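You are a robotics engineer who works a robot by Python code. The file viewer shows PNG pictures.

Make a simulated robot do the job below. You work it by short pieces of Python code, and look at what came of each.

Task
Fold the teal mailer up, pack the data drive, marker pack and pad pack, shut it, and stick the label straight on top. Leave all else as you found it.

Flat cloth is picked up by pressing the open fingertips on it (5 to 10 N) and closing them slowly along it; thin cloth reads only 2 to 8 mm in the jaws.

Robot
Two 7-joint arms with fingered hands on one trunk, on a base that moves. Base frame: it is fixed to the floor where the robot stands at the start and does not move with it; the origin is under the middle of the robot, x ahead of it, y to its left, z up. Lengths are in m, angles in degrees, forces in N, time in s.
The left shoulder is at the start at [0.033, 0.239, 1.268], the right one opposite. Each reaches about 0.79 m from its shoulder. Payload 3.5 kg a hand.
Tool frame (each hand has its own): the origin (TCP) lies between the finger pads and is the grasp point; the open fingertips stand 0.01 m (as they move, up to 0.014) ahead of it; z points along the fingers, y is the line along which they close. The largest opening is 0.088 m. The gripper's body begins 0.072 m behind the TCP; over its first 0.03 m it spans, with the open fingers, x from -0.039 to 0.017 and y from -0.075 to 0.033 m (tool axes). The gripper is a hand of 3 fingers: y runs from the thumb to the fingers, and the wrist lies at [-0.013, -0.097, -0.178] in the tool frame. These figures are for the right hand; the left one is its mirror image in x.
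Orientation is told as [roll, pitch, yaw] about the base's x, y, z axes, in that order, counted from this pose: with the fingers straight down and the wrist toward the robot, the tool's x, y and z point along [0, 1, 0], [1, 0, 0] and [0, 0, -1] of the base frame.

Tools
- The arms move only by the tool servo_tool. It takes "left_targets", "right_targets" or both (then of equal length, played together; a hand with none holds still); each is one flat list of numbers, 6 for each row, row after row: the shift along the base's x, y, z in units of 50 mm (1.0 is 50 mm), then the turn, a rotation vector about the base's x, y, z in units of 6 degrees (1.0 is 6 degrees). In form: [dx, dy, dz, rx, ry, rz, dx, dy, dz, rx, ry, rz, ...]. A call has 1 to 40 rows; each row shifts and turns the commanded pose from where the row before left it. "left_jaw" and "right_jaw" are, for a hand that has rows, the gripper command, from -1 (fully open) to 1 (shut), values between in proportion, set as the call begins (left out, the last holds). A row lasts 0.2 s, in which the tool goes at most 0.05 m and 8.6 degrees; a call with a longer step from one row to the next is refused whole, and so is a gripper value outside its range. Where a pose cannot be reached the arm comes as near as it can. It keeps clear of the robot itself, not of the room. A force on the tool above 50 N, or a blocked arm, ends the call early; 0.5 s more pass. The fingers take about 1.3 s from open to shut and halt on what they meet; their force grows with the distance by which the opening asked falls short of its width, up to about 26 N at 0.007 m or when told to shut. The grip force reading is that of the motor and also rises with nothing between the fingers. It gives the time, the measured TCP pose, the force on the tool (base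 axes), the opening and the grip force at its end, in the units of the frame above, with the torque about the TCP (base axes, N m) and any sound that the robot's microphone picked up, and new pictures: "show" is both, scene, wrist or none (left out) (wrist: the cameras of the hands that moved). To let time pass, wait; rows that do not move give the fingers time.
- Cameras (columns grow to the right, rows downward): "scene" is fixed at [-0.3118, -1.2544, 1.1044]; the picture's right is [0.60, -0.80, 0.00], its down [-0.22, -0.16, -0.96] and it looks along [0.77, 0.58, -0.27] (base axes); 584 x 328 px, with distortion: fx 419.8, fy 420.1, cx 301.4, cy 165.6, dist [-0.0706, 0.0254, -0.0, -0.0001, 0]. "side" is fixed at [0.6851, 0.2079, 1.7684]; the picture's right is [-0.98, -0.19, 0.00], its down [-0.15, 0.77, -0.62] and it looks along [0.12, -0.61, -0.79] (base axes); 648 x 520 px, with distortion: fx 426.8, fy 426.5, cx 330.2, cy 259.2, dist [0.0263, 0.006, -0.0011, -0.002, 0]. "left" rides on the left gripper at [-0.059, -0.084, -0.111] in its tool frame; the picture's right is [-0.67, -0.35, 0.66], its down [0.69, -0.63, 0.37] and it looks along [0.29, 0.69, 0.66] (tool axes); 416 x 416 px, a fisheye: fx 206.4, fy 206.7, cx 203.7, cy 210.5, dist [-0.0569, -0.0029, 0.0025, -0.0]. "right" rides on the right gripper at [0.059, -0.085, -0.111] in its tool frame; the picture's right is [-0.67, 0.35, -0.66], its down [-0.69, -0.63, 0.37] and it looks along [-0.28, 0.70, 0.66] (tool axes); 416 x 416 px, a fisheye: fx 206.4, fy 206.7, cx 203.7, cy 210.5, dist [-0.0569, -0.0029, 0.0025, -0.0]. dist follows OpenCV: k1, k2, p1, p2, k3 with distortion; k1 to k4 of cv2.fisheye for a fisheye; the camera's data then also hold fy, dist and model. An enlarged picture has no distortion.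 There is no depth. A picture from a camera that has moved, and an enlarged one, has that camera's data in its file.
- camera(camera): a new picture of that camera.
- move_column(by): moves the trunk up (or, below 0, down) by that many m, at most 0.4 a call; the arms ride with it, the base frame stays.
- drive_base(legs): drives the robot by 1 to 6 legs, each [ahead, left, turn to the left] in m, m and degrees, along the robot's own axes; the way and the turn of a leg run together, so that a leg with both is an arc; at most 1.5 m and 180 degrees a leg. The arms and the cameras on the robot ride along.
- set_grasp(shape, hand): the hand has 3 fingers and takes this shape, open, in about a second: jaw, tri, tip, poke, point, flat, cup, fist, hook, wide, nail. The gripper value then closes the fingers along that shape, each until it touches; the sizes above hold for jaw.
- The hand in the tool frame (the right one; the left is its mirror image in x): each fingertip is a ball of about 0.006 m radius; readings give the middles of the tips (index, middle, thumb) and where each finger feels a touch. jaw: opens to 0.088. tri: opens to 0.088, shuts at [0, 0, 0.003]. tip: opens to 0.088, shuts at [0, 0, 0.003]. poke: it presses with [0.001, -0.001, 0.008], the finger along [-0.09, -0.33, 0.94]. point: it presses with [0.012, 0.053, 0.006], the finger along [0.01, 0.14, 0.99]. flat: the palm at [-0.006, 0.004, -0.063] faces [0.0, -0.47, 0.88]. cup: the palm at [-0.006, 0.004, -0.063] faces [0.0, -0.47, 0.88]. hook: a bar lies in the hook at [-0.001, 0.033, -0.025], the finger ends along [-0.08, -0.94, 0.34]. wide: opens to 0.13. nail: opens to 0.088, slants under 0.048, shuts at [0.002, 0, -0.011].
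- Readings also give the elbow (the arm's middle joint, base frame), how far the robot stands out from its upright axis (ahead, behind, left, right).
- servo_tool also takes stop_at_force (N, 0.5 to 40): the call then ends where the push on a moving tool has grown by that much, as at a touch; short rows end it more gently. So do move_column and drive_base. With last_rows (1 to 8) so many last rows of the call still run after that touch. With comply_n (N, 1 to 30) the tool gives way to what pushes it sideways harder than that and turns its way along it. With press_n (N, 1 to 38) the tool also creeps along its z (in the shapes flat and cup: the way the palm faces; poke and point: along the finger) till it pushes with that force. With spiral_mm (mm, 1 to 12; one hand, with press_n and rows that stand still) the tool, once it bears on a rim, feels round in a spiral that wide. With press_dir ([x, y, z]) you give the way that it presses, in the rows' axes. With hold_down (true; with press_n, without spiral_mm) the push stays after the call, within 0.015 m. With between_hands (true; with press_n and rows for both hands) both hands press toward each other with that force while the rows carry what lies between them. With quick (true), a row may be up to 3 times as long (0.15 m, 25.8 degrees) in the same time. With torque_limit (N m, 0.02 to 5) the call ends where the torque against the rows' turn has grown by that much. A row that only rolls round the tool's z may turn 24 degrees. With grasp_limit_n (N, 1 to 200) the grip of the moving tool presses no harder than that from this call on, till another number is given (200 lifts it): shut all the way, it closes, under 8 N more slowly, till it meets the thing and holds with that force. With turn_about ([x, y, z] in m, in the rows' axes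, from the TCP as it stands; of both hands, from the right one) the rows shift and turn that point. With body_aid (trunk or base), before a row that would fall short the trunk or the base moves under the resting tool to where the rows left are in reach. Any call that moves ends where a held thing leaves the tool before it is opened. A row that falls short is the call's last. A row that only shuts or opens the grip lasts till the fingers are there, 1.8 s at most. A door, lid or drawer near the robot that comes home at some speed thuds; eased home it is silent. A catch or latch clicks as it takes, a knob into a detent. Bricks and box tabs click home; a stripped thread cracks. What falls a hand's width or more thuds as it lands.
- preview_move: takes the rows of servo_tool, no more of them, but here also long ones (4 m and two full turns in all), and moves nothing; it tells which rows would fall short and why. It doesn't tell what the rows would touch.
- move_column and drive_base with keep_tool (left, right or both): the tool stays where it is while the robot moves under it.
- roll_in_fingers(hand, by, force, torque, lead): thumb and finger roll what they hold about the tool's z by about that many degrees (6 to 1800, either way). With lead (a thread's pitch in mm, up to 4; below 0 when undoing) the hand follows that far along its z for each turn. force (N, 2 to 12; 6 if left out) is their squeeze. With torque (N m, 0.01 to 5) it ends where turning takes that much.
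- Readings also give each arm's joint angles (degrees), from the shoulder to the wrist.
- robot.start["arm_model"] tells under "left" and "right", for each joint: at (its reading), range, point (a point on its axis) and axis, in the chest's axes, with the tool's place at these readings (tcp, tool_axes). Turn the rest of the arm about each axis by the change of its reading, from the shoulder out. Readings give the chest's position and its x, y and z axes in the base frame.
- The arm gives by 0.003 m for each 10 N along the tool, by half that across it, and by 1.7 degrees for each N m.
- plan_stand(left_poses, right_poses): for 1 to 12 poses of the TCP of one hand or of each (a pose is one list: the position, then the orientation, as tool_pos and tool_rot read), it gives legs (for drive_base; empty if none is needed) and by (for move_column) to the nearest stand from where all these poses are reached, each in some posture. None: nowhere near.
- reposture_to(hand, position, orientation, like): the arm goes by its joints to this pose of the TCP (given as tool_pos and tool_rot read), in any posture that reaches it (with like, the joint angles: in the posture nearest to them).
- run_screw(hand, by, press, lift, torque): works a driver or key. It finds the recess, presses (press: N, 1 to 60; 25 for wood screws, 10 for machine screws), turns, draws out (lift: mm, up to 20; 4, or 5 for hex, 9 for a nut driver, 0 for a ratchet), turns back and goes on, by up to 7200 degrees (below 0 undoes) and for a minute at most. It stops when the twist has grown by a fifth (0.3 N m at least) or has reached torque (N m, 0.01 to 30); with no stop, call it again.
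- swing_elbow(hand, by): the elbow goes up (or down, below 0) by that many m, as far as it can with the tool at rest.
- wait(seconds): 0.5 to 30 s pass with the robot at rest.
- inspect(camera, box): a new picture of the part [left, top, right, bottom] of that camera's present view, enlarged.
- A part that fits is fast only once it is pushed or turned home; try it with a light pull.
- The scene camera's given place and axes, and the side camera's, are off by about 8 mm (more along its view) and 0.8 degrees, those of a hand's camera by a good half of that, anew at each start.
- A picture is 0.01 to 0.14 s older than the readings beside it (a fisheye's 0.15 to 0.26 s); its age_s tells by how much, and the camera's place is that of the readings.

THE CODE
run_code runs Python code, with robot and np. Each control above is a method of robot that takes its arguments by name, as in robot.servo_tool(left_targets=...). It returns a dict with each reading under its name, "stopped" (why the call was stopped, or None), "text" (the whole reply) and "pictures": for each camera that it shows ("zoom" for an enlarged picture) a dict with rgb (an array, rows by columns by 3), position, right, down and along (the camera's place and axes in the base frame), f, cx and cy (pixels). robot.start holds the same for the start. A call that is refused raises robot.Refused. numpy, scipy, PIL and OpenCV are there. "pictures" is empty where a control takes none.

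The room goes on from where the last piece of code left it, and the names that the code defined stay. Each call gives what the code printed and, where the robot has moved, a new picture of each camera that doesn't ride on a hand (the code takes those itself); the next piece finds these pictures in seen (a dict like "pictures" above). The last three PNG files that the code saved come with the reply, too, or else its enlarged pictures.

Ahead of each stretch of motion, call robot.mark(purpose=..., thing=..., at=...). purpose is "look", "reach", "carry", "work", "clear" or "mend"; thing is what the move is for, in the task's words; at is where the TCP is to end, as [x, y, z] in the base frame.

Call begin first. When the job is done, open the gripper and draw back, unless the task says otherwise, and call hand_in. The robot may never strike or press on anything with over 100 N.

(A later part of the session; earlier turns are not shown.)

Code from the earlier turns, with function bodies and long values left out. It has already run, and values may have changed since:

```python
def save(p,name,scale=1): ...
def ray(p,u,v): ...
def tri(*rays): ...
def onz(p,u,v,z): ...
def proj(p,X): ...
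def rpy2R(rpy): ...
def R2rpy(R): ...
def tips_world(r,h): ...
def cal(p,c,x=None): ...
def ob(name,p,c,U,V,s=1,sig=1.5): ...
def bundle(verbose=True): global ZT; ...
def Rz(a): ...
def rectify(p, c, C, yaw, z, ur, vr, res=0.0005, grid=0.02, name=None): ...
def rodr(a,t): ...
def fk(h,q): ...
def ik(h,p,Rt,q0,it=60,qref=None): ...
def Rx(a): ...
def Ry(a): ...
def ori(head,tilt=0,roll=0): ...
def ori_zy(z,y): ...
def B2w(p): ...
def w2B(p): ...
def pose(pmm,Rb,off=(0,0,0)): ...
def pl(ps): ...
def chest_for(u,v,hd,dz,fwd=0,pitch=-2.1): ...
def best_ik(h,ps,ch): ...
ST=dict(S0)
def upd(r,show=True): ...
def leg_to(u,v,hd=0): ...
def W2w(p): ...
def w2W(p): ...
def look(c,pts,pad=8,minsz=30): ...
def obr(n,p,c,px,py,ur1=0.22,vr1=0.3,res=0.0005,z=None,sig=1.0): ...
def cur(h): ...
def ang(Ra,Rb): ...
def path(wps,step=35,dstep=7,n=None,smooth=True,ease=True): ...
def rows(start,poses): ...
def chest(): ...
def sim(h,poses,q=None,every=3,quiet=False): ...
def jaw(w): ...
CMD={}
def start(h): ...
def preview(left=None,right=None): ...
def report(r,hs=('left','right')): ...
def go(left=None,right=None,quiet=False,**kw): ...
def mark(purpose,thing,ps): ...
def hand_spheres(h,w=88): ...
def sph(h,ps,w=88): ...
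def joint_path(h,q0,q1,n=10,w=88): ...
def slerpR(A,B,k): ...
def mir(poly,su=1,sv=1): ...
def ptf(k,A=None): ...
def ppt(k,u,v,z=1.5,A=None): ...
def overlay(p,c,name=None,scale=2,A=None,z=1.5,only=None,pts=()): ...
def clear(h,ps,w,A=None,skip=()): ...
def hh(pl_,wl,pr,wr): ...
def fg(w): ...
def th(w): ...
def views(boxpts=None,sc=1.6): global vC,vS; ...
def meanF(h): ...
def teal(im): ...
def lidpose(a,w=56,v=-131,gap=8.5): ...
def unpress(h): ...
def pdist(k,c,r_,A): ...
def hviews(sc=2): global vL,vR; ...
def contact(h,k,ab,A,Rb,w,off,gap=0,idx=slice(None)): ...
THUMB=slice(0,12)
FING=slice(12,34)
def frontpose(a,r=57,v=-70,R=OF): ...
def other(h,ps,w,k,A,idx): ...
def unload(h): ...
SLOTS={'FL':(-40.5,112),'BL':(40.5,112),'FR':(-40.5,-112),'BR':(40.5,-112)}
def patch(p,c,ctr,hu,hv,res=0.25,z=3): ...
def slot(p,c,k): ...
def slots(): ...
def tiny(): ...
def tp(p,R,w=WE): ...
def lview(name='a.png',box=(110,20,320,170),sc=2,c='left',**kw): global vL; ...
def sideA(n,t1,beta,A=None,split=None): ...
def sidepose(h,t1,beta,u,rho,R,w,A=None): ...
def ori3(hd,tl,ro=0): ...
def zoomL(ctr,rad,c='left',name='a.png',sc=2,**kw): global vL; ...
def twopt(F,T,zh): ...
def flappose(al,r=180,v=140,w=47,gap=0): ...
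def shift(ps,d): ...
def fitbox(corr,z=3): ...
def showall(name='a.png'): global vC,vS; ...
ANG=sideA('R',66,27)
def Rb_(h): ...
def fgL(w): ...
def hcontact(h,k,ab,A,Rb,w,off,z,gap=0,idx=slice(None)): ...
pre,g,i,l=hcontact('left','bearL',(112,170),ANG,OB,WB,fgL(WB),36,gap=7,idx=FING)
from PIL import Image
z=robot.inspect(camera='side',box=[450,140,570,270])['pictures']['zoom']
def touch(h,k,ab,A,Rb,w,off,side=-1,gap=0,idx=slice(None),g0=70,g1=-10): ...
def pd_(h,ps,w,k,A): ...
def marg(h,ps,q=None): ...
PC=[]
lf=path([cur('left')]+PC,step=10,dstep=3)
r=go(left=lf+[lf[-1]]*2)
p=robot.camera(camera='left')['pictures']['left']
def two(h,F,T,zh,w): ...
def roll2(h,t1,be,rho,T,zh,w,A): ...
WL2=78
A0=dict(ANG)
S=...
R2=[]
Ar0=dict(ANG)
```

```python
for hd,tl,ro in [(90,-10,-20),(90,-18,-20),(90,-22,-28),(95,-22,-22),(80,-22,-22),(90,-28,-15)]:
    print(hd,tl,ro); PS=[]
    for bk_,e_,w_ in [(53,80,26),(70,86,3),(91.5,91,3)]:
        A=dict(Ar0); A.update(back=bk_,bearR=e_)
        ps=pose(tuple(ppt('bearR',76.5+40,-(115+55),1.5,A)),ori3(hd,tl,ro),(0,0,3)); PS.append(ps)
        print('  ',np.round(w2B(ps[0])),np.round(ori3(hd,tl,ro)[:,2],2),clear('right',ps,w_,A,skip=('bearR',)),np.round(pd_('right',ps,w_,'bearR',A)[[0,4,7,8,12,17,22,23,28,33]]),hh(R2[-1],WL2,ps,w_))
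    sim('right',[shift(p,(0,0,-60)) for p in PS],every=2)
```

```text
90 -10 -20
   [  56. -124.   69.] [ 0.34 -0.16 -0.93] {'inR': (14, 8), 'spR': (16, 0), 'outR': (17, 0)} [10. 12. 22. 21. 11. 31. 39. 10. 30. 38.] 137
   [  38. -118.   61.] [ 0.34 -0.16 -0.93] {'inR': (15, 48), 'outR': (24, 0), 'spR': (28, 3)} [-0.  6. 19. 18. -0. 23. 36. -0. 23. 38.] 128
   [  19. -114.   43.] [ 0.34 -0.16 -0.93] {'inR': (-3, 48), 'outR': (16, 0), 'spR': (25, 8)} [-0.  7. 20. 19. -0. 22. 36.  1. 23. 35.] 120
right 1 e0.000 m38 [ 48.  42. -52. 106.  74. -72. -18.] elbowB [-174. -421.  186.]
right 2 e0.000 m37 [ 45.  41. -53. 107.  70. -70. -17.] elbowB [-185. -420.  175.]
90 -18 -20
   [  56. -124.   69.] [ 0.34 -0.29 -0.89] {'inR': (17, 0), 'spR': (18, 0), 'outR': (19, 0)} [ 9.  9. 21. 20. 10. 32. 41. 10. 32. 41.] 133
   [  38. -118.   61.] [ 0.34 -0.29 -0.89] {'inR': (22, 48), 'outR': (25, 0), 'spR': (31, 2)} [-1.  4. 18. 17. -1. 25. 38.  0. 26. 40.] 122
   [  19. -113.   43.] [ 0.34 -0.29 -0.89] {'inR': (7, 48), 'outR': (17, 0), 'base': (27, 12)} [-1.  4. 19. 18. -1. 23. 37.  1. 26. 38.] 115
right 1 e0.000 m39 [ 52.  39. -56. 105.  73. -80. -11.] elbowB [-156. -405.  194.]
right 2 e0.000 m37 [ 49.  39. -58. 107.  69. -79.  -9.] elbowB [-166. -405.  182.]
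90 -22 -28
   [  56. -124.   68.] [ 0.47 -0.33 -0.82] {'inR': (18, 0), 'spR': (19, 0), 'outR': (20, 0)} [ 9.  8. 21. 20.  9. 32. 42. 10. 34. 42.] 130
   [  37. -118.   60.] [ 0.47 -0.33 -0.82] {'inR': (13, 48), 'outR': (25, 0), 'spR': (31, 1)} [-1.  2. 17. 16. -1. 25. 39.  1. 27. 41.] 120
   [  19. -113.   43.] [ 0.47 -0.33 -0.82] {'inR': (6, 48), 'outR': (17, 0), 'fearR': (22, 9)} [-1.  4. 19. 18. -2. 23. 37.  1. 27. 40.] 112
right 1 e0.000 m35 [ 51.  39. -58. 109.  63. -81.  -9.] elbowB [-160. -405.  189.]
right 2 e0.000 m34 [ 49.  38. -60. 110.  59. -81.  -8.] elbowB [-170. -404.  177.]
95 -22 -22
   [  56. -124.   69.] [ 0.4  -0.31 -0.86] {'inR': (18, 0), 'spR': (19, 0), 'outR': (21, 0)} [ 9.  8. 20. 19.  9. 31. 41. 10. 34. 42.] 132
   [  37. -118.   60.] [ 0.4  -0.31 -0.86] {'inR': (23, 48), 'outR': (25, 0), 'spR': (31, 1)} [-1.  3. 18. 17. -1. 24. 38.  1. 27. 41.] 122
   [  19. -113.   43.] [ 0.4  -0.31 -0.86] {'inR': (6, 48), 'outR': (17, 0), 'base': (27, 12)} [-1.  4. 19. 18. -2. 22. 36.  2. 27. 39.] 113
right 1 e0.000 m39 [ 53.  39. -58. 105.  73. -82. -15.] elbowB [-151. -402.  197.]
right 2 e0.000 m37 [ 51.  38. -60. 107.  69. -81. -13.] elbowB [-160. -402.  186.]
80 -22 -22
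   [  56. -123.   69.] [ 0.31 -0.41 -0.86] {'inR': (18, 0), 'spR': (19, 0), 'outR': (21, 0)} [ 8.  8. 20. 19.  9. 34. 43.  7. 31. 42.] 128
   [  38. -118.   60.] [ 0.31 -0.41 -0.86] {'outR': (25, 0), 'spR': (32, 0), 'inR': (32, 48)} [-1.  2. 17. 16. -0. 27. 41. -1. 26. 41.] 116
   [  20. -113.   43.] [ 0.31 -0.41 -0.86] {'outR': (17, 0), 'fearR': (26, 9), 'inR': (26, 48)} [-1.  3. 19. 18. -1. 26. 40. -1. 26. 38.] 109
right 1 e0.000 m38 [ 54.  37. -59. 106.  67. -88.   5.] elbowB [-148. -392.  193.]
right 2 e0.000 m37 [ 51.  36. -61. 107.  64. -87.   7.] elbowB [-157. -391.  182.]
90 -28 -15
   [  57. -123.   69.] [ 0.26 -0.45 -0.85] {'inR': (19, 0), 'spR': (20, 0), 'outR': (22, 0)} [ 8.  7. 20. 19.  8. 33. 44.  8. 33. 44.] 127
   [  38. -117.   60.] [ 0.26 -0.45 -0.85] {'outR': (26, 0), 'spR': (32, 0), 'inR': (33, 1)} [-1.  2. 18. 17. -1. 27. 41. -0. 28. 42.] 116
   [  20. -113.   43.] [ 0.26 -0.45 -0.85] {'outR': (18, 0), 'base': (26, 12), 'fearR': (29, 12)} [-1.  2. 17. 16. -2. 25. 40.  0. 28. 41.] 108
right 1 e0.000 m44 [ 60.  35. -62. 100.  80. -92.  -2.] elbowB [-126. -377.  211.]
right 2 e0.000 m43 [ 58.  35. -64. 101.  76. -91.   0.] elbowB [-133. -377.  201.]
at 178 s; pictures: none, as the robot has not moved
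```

```python
def earpose(A,a=40,b=55,lean=15,fw=18):
    R,t=ptf('bearR',A); n=R[:,2].copy()
    if n[1]<0: n=-n
    x=np.array([-np.cos(np.radians(fw)),0,-np.sin(np.radians(fw))]); x-=n*np.dot(x,n); x/=np.linalg.norm(x)
    zz=np.cross(x,n); Rb=np.c_[x,n,zz]@Rx(-lean)
    if Rb[1,2]>0: Rb=np.c_[x,n,zz]@Rx(lean)
    return pose(tuple(ppt('bearR',76.5+a,-(115+b),1.5,A)),Rb,(0,0,3)),Rb
for lean,fw in [(15,18),(18,15),(20,12),(14,10)]:
    print(lean,fw); PS=[]
    for bk_,e_,w_ in [(53,80,26),(70,86,3),(91.5,91,3)]:
        A=dict(Ar0); A.update(back=bk_,bearR=e_)
        ps,Rb=earpose(A,lean=lean,fw=fw); PS.append(ps)
        print('  ',np.round(w2B(ps[0])),np.round(Rb[:,2],2),np.round(Rb[:,1],2),clear('right',ps,w_,A,skip=('bearR',)),np.round(pd_('right',ps,w_,'bearR',A)[[0,4,12,23]]),hh(R2[-1],WL2,ps,w_))
    sim('right',[shift(p,(0,0,-60)) for p in PS],every=2)
```

```text
15 18
   [  56. -124.   69.] [ 0.33 -0.12 -0.94] [-0.05  0.99 -0.14] {'inR': (12, 8), 'spR': (16, 0), 'outR': (17, 0)} [11. 12. 11. 11.] 138
   [  38. -118.   61.] [ 0.32 -0.22 -0.92] [ 0.02  0.97 -0.22] {'inR': (19, 48), 'outR': (24, 0), 'spR': (29, 3)} [-1.  5. -0. -0.] 126
   [  20. -113.   43.] [ 0.29 -0.26 -0.92] [ 0.1   0.96 -0.25] {'inR': (7, 48), 'outR': (16, 0), 'fearR': (28, 8)} [-1.  5. -0. -0.] 115
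right 1 e0.000 m39 [ 50.  41. -54. 105.  75. -75. -14.] elbowB [-164. -415.  192.]
right 2 e0.000 m37 [ 48.  39. -56. 107.  68. -77.  -5.] elbowB [-172. -410.  179.]
18 15
   [  56. -124.   69.] [ 0.29 -0.17 -0.94] [-0.05  0.98 -0.2 ] {'inR': (15, 8), 'spR': (16, 0), 'outR': (17, 0)} [10. 11. 11. 11.] 137
   [  38. -118.   61.] [ 0.27 -0.27 -0.93] [ 0.02  0.96 -0.28] {'outR': (24, 0), 'inR': (27, 48), 'spR': (30, 2)} [-1.  4. -0. -0.] 124
   [  20. -113.   43.] [ 0.24 -0.31 -0.92] [ 0.1   0.95 -0.3 ] {'outR': (17, 0), 'inR': (17, 48), 'base': (28, 12)} [-1.  4. -0. -0.] 113
right 1 e0.000 m41 [ 53.  40. -55. 103.  78. -80. -11.] elbowB [-152. -405.  198.]
right 2 e0.000 m39 [ 51.  38. -58. 105.  72. -81.  -2.] elbowB [-159. -401.  187.]
20 12
   [  57. -124.   69.] [ 0.24 -0.21 -0.95] [-0.06  0.97 -0.23] {'spR': (17, 0), 'inR': (17, 0), 'outR': (18, 0)} [10. 11. 10. 10.] 137
   [  38. -118.   61.] [ 0.22 -0.31 -0.93] [ 0.01  0.95 -0.31] {'outR': (25, 0), 'inR': (30, 8), 'spR': (31, 1)} [-1.  4. -0. -0.] 122
   [  20. -113.   43.] [ 0.19 -0.34 -0.92] [ 0.09  0.94 -0.33] {'outR': (17, 0), 'inR': (24, 48), 'dustR': (25, 44)} [-1.  3. -0. -0.] 112
right 1 e0.000 m44 [ 55.  39. -57. 100.  82. -83.  -9.] elbowB [-143. -397.  203.]
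right 2 e0.000 m42 [ 54.  37. -59. 102.  76. -84.  -0.] elbowB [-149. -394.  193.]
14 10
   [  57. -124.   69.] [ 0.2  -0.11 -0.97] [-0.09  0.99 -0.13] {'inR': (12, 8), 'spR': (16, 0), 'outR': (17, 0)} [11. 13. 11. 11.] 139
   [  38. -118.   61.] [ 0.18 -0.21 -0.96] [-0.02  0.98 -0.21] {'outR': (24, 0), 'inR': (24, 11), 'spR': (29, 3)} [-0.  6. -0. -0.] 128
   [  20. -113.   43.] [ 0.16 -0.24 -0.96] [ 0.06  0.97 -0.24] {'outR': (16, 0), 'inR': (16, 48), 'dustR': (20, 44)} [-0.  5. -0. -0.] 116
right 1 e0.000 m45 [ 53.  40. -54.  99.  87. -78. -16.] elbowB [-151. -406.  201.]
right 2 e0.000 m42 [ 51.  39. -56. 102.  80. -78.  -8.] elbowB [-158. -405.  191.]
at 178 s; pictures: none, as the robot has not moved
```

```python
A1=dict(ANG); A1.update(front=65,fearL=88,bearL=88)
LB=[]
for t1,be,u,rho,hd,tl,ro in [(90,42,-44,55,-46,29,-20),(82,32,-45,55,-44,32,-20),(70,29,-46,55,-42,35,-18),(58,28,-46,55,-38,36,-16)]:
    o=sidepose('left',t1,be,u,rho,ori3(hd,tl,ro),WL2,A1)
    ps=o[0]; LB.append(ps); A2=sideA('L',t1,be,A1); c,_=sph('left',ps,WL2)
    print(t1,be,np.round(w2B(ps[0])),o[1:],np.round(c[[12,23,0]]).tolist(),clear('left',ps,WL2,A2,skip=('inL',)))
lb=path([cur('left')]+LB,step=18,dstep=4); print(len(lb))
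r2=path([lb[-1]]+R2[1:],step=14,dstep=5); print(len(r2))
sim('left',lb,every=3)
preview(left=lb+r2)
```

```text
90 42 [-73. 112. 106.] (np.float64(7.0), 0, array([-50., 255.])) [[-50.0, 79.0, 127.0], [-39.0, 87.0, 123.0], [-101.0, 139.0, 83.0]] {'fearL': (21, 0), 'front': (23, 0), 'outL': (25, 0)}
82 32 [-75. 139. 112.] (np.float64(8.0), 0, array([-51., 255.])) [[-51.0, 108.0, 135.0], [-40.0, 115.0, 131.0], [-102.0, 164.0, 87.0]] {'outL': (38, 0), 'spL': (41, 0), 'fearL': (44, 23)}
70 29 [-76. 169. 109.] (np.float64(9.0), 0, array([-52., 253.])) [[-52.0, 139.0, 133.0], [-41.0, 147.0, 130.0], [-103.0, 192.0, 81.0]] {'spL': (48, 23), 'outL': (50, 0), 'fearL': (50, 12)}
58 28 [-77. 195.  99.] (np.float64(10.0), 0, array([-51., 252.])) [[-51.0, 167.0, 125.0], [-41.0, 176.0, 122.0], [-105.0, 216.0, 71.0]] {'spL': (50, 23), 'outL': (56, 23), 'fearL': (60, 12)}
8
29
left 2 e0.000 m10 [ -6.  44.  -1. 134.  99. -54.  -9.] elbowB [-391.  427.  140.]
left 5 e0.000 m12 [-14.  41.   7. 132. 108. -53. -23.] elbowB [-435.  420.  143.]
left 7 e0.000 m12 [-18.  38.  11. 132. 108. -52. -27.] elbowB [-458.  408.  141.]
every row is in reach
left fingertips at the last pose, as now bent (base frame): [[0.282, -0.869, 0.819], [0.293, -0.86, 0.819], [0.239, -0.805, 0.801]]
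at 178 s; pictures: scene, side
```

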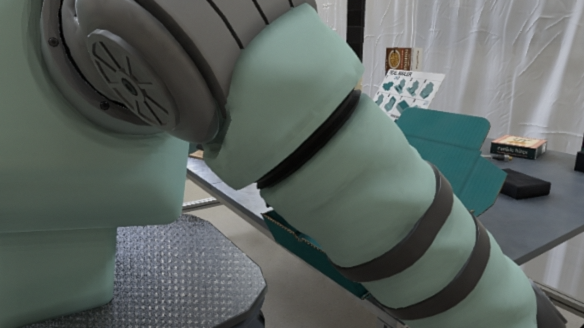

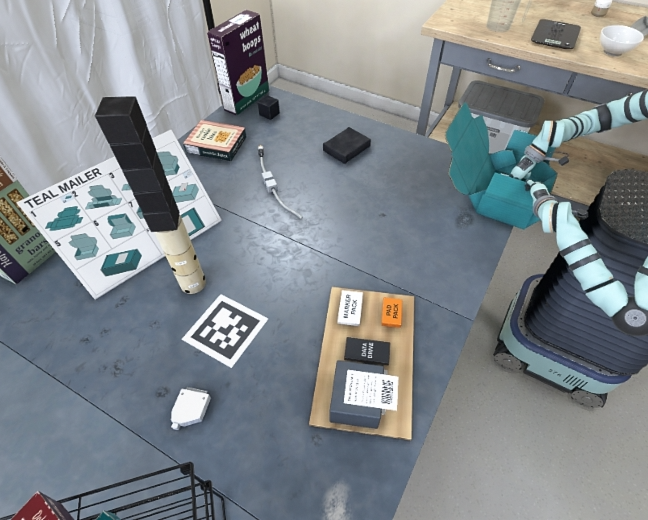

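```python
mark('work','teal mailer (ease left side wall back)',lb[-1])
r=go(left=lb+[lb[-1]]*2,left_jaw=jaw(WL2)); print(r['stopped'], meanF('left'))
ANG.update(sideA('L',58,28,ANG)); ANG.update(fearL=80,bearL=80,back=53,front=65)
p=robot.camera(camera='right')['pictures']['right']
o=overlay(p,'right',name='b.png',scale=2)
showall()
```

```text
t 180.3 stopped None
left B [-76.7 193.5 100.2] z [ 0.27 -0.56 -0.78] y [ 0.64 -0.5   0.58] F_B [-0.5  0.7  0.4] w 0.0774 grip 0.0 q [-18.  38.  11. 132. 108. -52. -27.]
    tips [[-51.1, 165.6, 125.0], [-39.2, 175.1, 121.2], [-105.3, 215.6, 72.0]]
right B [ -2.2 -24.7  12.7] z [ 0.01  0.   -1.  ] y [0.5  0.87 0.  ] F_B [-0.8 -1.6 23.2] w 0.0469 grip 0.0 q [ 45.  28. -49. 108.  64. -80.  28.]
    tips [[8.0, 2.8, 10.4], [20.2, -2.8, 9.1], [-17.2, -49.9, 9.9]]
   | left_mean force: [0.22, 0.37, -0.21]
   | right_mean force: [0.06, -1.57, 23.55]
   | right_touch: [[0.0075, 0.0305, 0.0098], [-0.0071, 0.0296, 0.0102], [0.0036, -0.0327, 0.0105]]
   | left joints allow a turn about the tool's z of: [210.0, -30.0]
None [ 0.097   0.4194 -0.21  ]
at 180 s; pictures: scene, side, b.png, a.png
```

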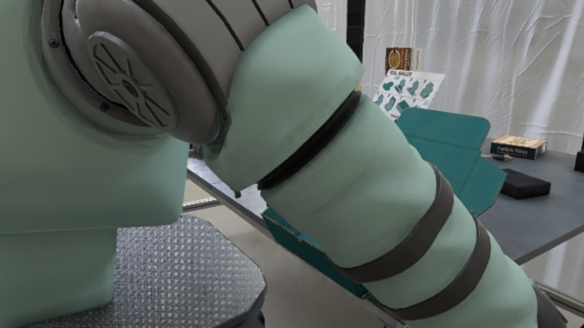

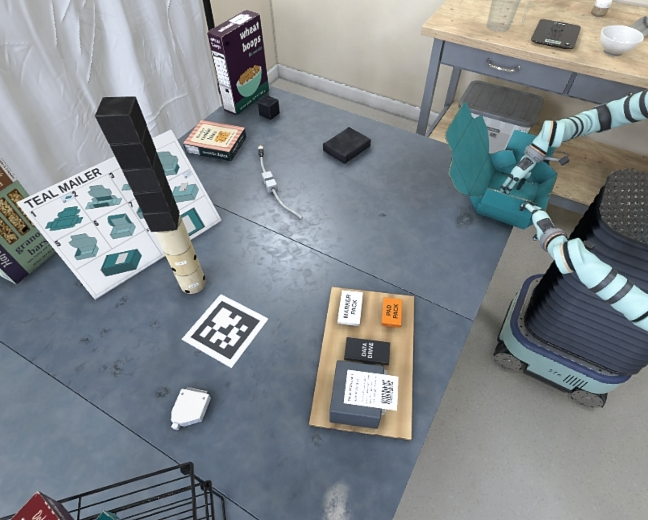

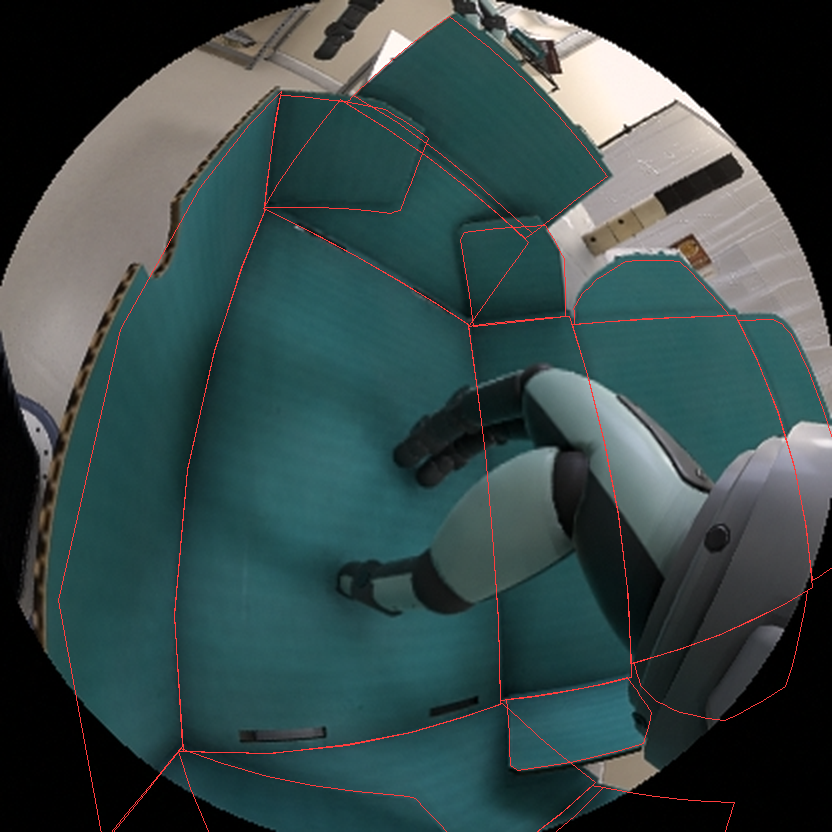

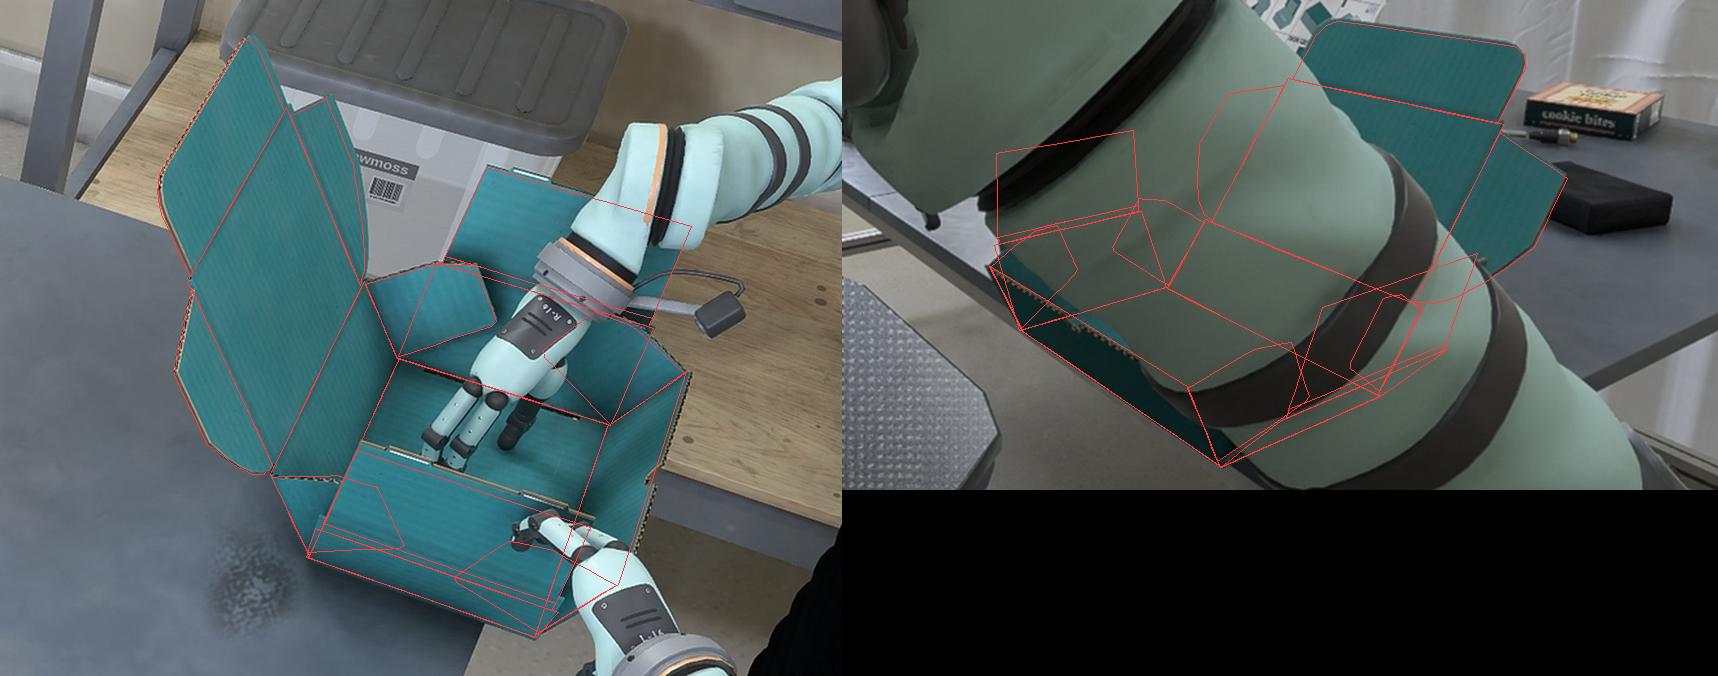

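```python
ANG.update(sideA('L',56,24,ANG)); ANG.update(back=53.7,bearR=80,front=66,fearL=78,bearL=78)
ps,Rb=earpose(ANG,a=39,b=54,lean=15,fw=14); PIN=ps
zt_=Rb[:,2]
unpress('right')
st=start('right'); print(w2B(st[0]))
wp=[st,pose((0,-27,45),ori(63,0)),pose((18,-60,102),slerpR(ori(60,0),Rb,0.55)),shift(ps,-zt_*42+np.array([0,8,0])),shift(ps,-zt_*22),ps]
rp=path(wp,step=26,dstep=6); print(len(rp))
for p in rp: print(np.round(w2B(p[0])),clear('right',p,30,ANG))
l1=shift(cur('left'),(0,9,-2))
lp=path([cur('left'),l1],n=2)+[l1]*(len(rp)-2)
preview(left=lp,right=rp)
```

```text
[ -2.19   -24.7197   4.5782]
13
[ -2. -25.  21.] {'base': (9, 12), 'table': (12, 12), 'inR': (41, 47)}
[ -1. -26.  37.] {'base': (25, 12), 'table': (28, 12), 'inR': (52, 47)}
[  1. -28.  53.] {'base': (40, 12), 'table': (43, 12), 'fearR': (64, 9)}
[  4. -34.  70.] {'base': (57, 12), 'table': (60, 12), 'fearR': (65, 8)}
[  9. -43.  86.] {'fearR': (66, 4), 'bearR': (67, 0), 'base': (73, 12)}
[ 15. -54.  99.] {'bearR': (59, 0), 'fearR': (66, 1), 'inR': (82, 48)}
[ 21. -66. 103.] {'bearR': (47, 0), 'fearR': (64, 0), 'inR': (75, 8)}
[ 29. -80. 105.] {'bearR': (32, 0), 'inR': (62, 8), 'fearR': (65, 0)}
[ 37. -96. 107.] {'bearR': (20, 0), 'inR': (48, 8), 'spR': (59, 0)}
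[  43. -108.  107.] {'bearR': (16, 0), 'inR': (36, 8), 'spR': (51, 0)}
[  48. -118.   99.] {'bearR': (10, 0), 'inR': (25, 8), 'spR': (39, 0)}
[  52. -123.   82.] {'bearR': (9, 0), 'inR': (16, 8), 'spR': (23, 0)}
[  56. -124.   67.] {'inR': (12, 8), 'bearR': (13, 0), 'spR': (14, 0)}
every row is in reach
left fingertips at the last pose, as now bent (base frame): [[0.291, -0.746, 0.882], [0.304, -0.74, 0.879], [0.253, -0.682, 0.829]]
right fingertips at the last pose, as now bent (base frame): [[0.303, -1.034, 0.817], [0.317, -1.036, 0.82], [0.294, -1.092, 0.827]]
at 180 s; pictures: scene, side
```

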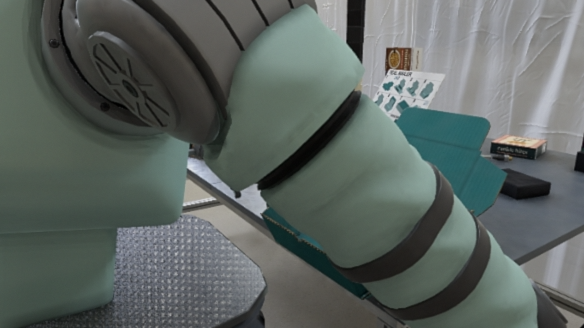

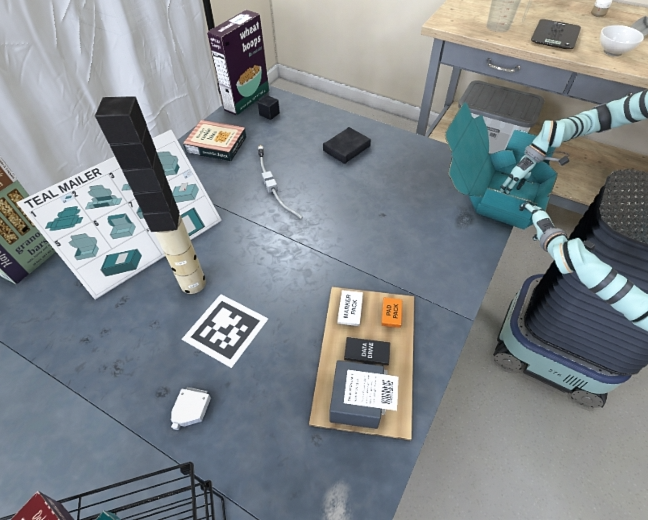

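```python
print(CMD.keys())
mark('reach','teal mailer (rear right ear)',rp[-1])
r=go(left=lp[:3],right=rp[:3],quiet=True); print(r['stopped'],w2B(cur('right')[0]))
if not r['stopped']:
    r=go(right=path([cur('right')]+wp[2:],step=26,dstep=6),right_jaw=jaw(30)); print(r['stopped'])
p=robot.camera(camera='right')['pictures']['right']
o=overlay(p,'right',name='b.png',scale=2)
showall()
```

```text
dict_keys(['right'])
None [  0.8809 -27.9252  51.6   ]
t 184.2 stopped None
left B [-75.9 202.6  96.5] z [ 0.27 -0.56 -0.78] y [ 0.64 -0.5   0.58] F_B [-0.2 -1.  -0.9] w 0.0774 grip 0.1 q [-19.  39.  12. 131. 111. -53. -29.]
    tips [[-50.2, 174.7, 121.3], [-38.3, 184.2, 117.5], [-104.4, 224.7, 68.3]]
right B [  54.9 -125.1   65.9] z [ 0.26 -0.13 -0.96] y [-0.07  0.99 -0.15] F_B [ 0.1 -0.1 -0.8] w 0.0298 grip 0.1 q [ 53.  42. -43. 104.  93. -86. -19.]
    tips [[49.0, -106.4, 58.3], [63.7, -103.8, 62.3], [56.8, -145.7, 67.0]]
   | right joints allow a turn about the tool's z of: [130.0, -220.0]
None
at 184 s; pictures: scene, side, b.png, a.png
```

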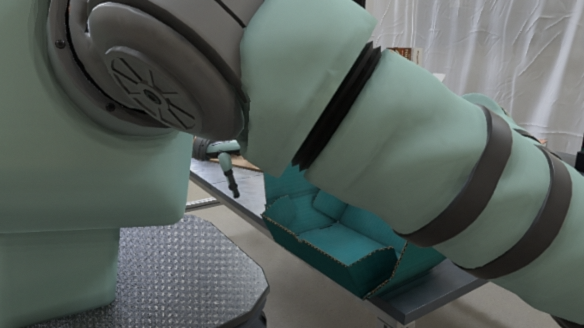

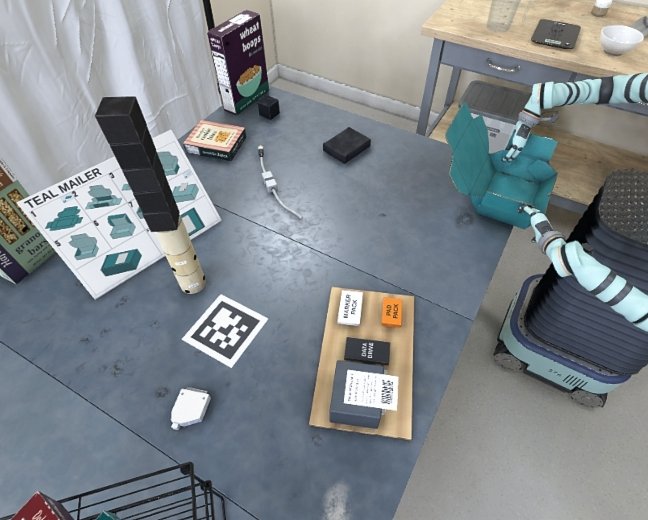

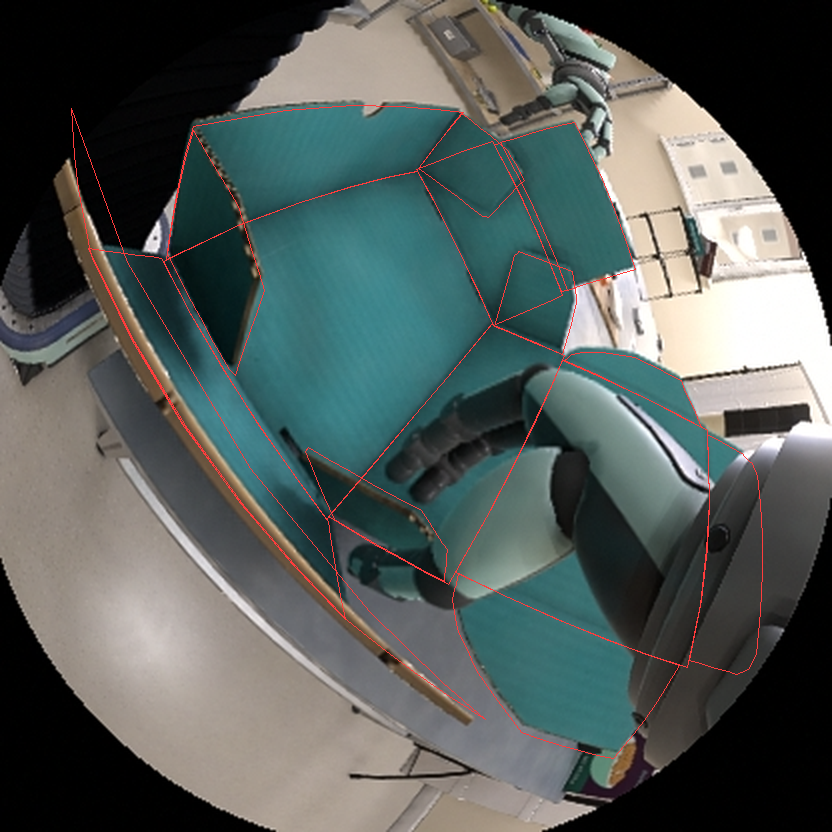

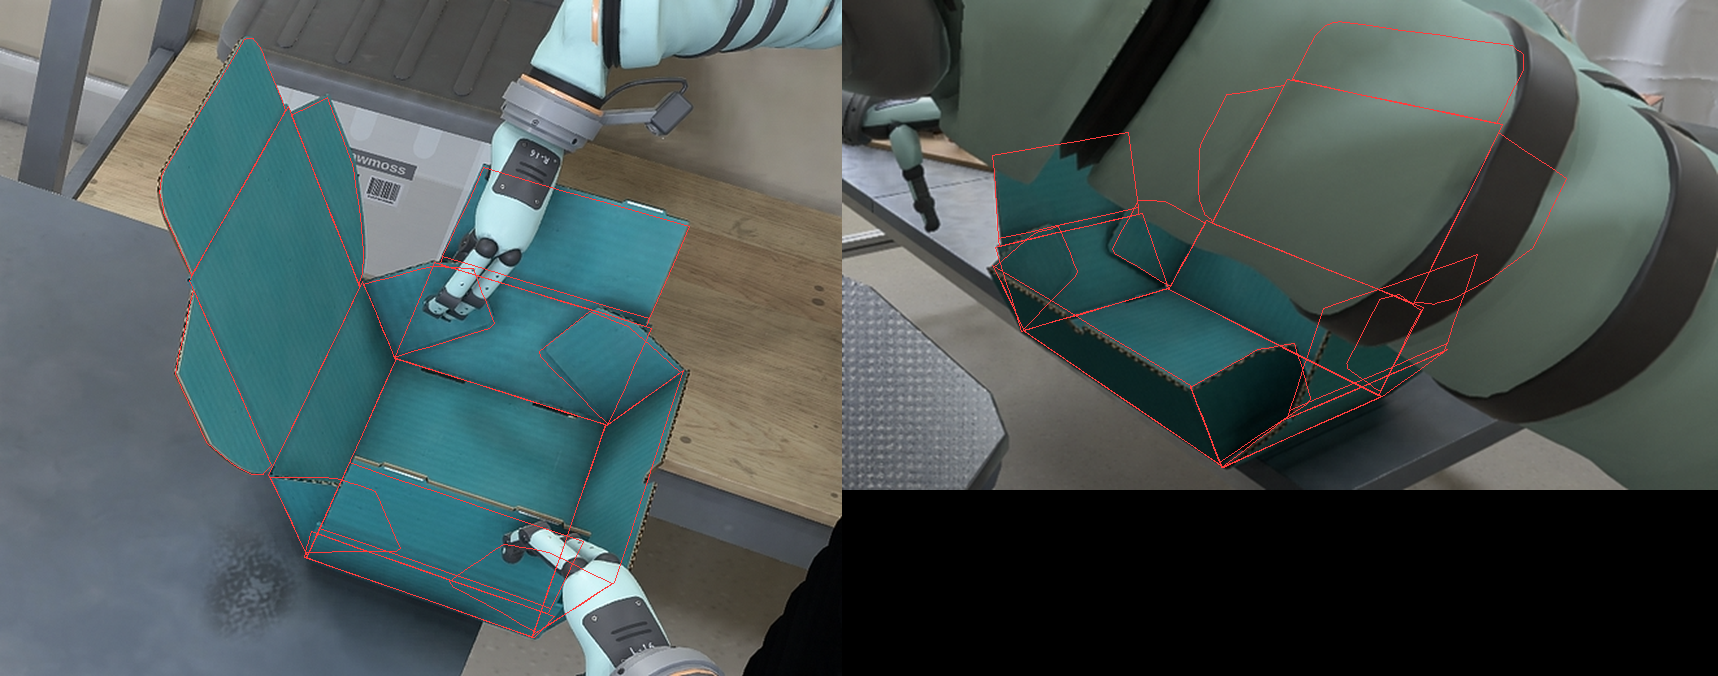

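```python
mark('work','teal mailer (back wall upright by its ear)',cur('right'))
r=upd(robot.servo_tool(right_targets=[0]*6,right_jaw=1,grasp_limit_n=200),False); report()
print(ST['stopped'])
# where the pinch lies on the ear
def pinch_ab():
    p,R=cur('right'); c=w2B(p+R@np.array([0,0,0.003])); Rr,t=ptf('bearR',ANG); l=Rr.T@(c-t); return l
l=pinch_ab(); print(l)
p=robot.camera(camera='right')['pictures']['right']
o=overlay(p,'right',name='b.png',scale=2)
```

```text
Traceback (most recent call last):
  File "code100", line 3, in <module>
    r=upd(robot.servo_tool(right_targets=[0]*6,right_jaw=1,grasp_limit_n=200),False); report()
                                                                                      ~~~~~~^^
TypeError: report() missing 1 required positional argument: 'r'
at 186 s; pictures: scene, side
```

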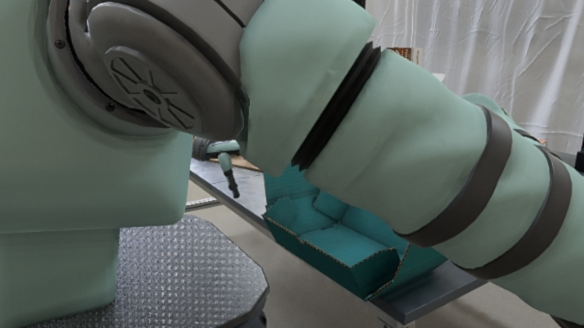

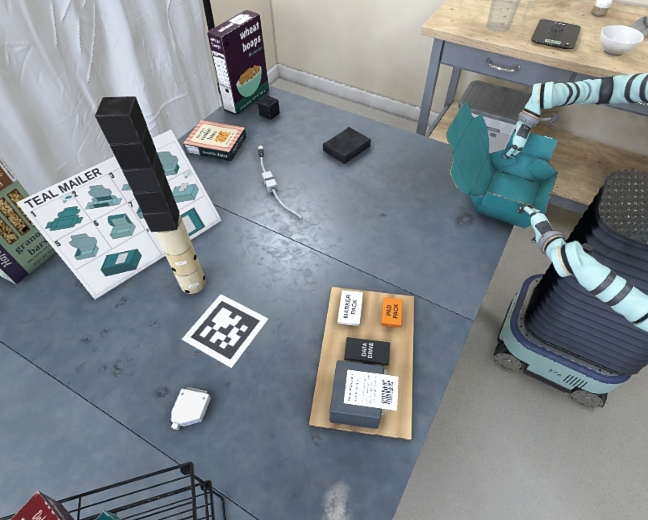

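```python
report(ST)
def pinch_ab():
    p,R=cur('right'); c=w2B(p+R@np.array([0,0,0.003])); Rr,t=ptf('bearR',ANG); l=Rr.T@(c-t); return l
l=pinch_ab(); print(l)
p=robot.camera(camera='right')['pictures']['right']
o=overlay(p,'right',name='b.png',scale=2)
showall()
```

```text
t 185.9 stopped None
left B [-75.9 202.7  96.3] z [ 0.27 -0.56 -0.78] y [ 0.64 -0.5   0.58] F_B [-0.7  0.7  0.9] w 0.0774 grip 0.1 q [-18.  39.  12. 131. 111. -53. -29.]
    tips [[-50.2, 174.8, 121.1], [-38.4, 184.2, 117.3], [-104.5, 224.8, 68.1]]
right B [  55.1 -125.3   65.8] z [ 0.27 -0.13 -0.96] y [-0.07  0.99 -0.15] F_B [ 0.1 -0.1  1.1] w 0.0016 grip 26.3 q [ 53.  42. -43. 104.  93. -86. -19.]
    tips [[49.5, -123.0, 60.8], [64.4, -118.7, 63.5], [56.3, -133.0, 65.4]]
   | left_mean force: [-0.05, 0.23, -0.09]
   | right_mean force: [0.21, 0.05, 0.16]
   | right_touch: [[0.0055, 0.0006, 0.0034], [-0.0104, 0.0009, 0.0038], [-0.0001, -0.004, 0.0012]]
   | right joints allow a turn about the tool's z of: [130.0, -220.0]
[ 113.7867 -169.0528    0.2277]
at 186 s; pictures: b.png, a.png
```

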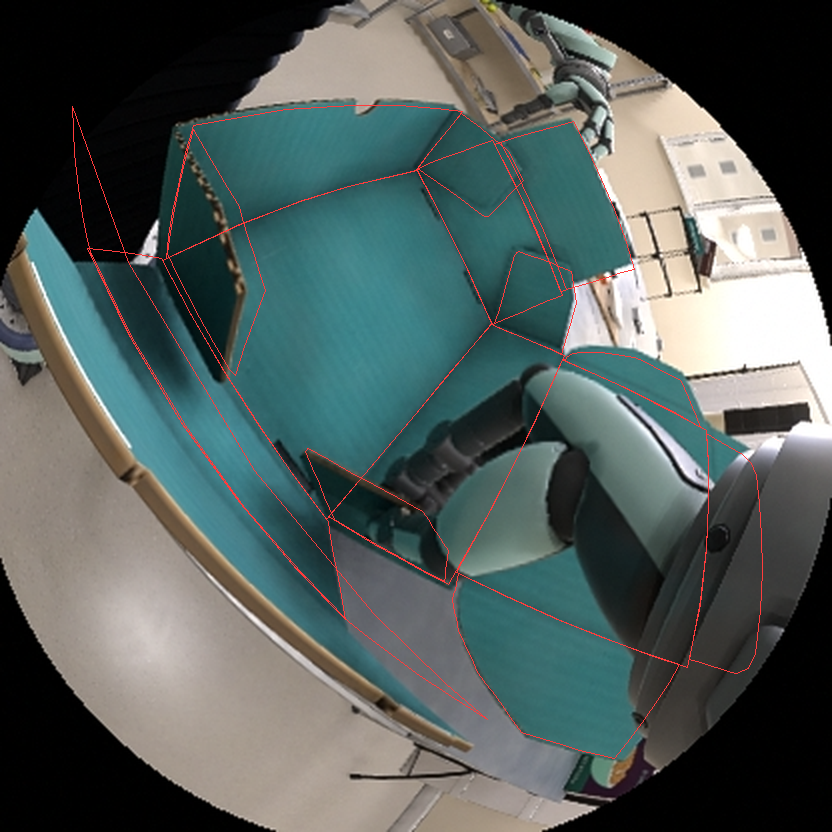

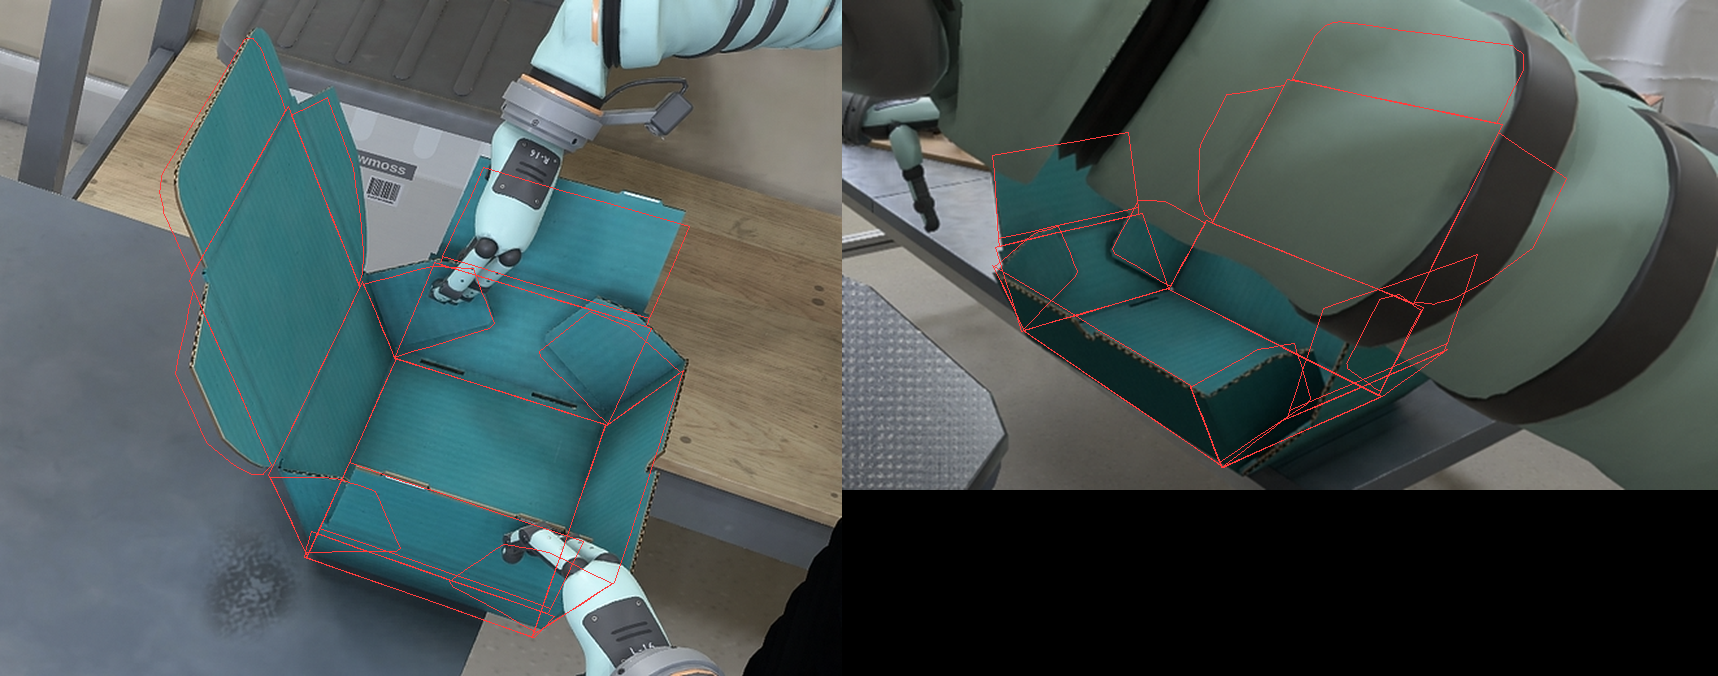

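```python
def sz(box=(450,130,570,245),name='a.png',H=900):
    global z
    z=robot.inspect(camera='side',box=list(box))['pictures']['zoom']
    Image.fromarray(z['rgb']).resize((int(648*H/520),H),Image.LANCZOS).save(name); return z
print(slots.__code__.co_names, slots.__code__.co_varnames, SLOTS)
try:
    o=slots(); print(o)
except Exception as e: print(e)
sz()
```

```text
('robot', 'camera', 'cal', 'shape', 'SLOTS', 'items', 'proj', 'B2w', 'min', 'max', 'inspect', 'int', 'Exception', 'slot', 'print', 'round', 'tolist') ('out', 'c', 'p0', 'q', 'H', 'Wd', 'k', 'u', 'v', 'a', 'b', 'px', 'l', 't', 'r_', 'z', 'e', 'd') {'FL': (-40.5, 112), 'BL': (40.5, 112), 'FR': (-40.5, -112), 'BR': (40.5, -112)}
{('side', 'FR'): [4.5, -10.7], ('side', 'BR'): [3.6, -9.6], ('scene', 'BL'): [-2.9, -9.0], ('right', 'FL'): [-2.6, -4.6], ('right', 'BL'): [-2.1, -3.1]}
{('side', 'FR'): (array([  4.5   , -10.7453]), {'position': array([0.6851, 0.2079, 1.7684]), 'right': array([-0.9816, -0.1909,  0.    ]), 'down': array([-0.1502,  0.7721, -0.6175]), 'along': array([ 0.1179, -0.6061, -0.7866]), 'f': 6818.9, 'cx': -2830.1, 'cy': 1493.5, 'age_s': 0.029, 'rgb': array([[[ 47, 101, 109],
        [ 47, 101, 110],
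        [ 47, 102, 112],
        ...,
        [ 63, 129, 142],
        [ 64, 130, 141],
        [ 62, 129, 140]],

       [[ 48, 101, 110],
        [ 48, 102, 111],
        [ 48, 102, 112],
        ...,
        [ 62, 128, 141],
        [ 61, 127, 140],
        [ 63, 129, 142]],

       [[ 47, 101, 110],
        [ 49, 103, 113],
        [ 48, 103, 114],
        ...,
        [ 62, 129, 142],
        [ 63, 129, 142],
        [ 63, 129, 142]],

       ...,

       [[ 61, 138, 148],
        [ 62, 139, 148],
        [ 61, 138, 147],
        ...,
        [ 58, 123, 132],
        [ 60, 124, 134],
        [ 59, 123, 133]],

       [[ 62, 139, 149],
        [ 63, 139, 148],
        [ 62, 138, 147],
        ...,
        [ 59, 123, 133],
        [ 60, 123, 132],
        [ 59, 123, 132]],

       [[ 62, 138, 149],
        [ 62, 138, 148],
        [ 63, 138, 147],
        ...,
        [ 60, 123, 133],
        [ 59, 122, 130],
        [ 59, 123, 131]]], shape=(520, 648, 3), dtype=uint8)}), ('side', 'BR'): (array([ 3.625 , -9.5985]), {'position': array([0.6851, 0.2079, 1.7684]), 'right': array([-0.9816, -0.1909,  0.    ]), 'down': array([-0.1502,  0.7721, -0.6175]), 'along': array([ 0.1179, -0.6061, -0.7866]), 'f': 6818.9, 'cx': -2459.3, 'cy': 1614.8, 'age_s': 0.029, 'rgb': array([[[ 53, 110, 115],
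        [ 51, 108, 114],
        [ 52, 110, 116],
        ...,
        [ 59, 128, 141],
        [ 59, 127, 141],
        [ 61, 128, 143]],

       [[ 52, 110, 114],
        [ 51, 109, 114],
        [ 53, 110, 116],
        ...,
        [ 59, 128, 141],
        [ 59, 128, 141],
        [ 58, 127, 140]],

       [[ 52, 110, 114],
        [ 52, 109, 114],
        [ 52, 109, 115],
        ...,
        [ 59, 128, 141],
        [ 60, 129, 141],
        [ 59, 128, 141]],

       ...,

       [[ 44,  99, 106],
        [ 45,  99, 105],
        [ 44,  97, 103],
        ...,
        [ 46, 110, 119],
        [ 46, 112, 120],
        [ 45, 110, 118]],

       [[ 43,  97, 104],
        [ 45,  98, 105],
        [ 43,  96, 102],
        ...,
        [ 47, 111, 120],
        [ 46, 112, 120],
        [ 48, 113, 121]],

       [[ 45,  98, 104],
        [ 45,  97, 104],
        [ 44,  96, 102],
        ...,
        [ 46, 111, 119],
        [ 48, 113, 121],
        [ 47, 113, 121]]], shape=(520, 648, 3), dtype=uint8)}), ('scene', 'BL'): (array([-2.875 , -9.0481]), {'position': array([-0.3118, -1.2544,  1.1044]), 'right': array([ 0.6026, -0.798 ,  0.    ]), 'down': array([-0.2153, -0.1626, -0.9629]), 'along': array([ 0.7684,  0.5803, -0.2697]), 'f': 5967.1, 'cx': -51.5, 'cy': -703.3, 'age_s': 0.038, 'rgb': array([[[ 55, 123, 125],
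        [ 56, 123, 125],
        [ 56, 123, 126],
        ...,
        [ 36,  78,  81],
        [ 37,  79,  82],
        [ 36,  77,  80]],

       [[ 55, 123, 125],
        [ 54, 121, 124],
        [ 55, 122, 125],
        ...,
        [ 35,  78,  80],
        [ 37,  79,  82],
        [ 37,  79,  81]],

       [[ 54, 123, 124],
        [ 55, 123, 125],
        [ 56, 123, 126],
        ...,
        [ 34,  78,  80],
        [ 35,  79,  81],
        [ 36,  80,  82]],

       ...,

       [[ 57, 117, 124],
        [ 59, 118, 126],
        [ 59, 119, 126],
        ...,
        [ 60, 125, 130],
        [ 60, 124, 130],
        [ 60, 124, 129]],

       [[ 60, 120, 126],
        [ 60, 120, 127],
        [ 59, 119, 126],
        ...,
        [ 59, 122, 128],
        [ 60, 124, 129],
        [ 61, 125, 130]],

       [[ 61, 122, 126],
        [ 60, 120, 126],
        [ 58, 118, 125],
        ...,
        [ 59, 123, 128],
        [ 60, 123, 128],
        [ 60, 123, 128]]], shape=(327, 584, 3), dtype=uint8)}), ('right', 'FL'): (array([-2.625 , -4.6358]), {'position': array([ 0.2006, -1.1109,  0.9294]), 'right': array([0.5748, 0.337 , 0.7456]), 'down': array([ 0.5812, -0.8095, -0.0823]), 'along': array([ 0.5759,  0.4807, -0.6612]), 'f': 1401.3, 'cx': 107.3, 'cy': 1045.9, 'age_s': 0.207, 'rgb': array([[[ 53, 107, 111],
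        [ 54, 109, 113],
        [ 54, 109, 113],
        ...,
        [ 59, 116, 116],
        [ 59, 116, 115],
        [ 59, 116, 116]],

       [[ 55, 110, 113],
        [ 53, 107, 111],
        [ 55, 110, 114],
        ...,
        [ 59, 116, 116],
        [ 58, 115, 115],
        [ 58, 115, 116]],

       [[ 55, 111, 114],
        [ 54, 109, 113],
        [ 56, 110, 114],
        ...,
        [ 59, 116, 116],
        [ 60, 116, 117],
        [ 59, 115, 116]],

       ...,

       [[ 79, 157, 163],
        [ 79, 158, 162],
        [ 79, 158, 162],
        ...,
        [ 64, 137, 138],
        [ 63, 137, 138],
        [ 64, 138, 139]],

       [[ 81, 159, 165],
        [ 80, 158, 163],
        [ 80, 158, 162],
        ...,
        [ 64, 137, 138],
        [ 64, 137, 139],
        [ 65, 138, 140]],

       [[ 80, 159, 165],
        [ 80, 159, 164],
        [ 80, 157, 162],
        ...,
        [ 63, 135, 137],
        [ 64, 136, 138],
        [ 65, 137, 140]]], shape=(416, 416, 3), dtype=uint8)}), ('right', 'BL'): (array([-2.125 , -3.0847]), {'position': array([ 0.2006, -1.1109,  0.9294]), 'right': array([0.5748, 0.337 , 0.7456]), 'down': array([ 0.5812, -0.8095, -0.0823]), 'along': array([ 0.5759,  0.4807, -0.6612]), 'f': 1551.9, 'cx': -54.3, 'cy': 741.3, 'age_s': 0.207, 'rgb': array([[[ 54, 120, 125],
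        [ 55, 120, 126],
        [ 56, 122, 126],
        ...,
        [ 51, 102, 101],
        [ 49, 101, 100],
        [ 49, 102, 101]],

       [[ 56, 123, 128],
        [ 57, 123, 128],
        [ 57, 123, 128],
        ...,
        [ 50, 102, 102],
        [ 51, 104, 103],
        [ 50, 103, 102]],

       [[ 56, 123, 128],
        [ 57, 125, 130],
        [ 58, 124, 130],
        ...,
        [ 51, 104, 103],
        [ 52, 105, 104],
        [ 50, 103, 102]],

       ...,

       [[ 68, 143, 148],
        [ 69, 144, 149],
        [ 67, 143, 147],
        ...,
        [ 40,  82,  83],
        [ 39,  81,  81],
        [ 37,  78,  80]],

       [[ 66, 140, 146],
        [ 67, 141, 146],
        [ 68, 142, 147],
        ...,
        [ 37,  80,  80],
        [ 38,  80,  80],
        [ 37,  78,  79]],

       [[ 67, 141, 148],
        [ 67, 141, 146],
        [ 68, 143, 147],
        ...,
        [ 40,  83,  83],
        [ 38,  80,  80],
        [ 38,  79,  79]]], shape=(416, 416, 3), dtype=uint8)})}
at 186 s; pictures: a.png
```

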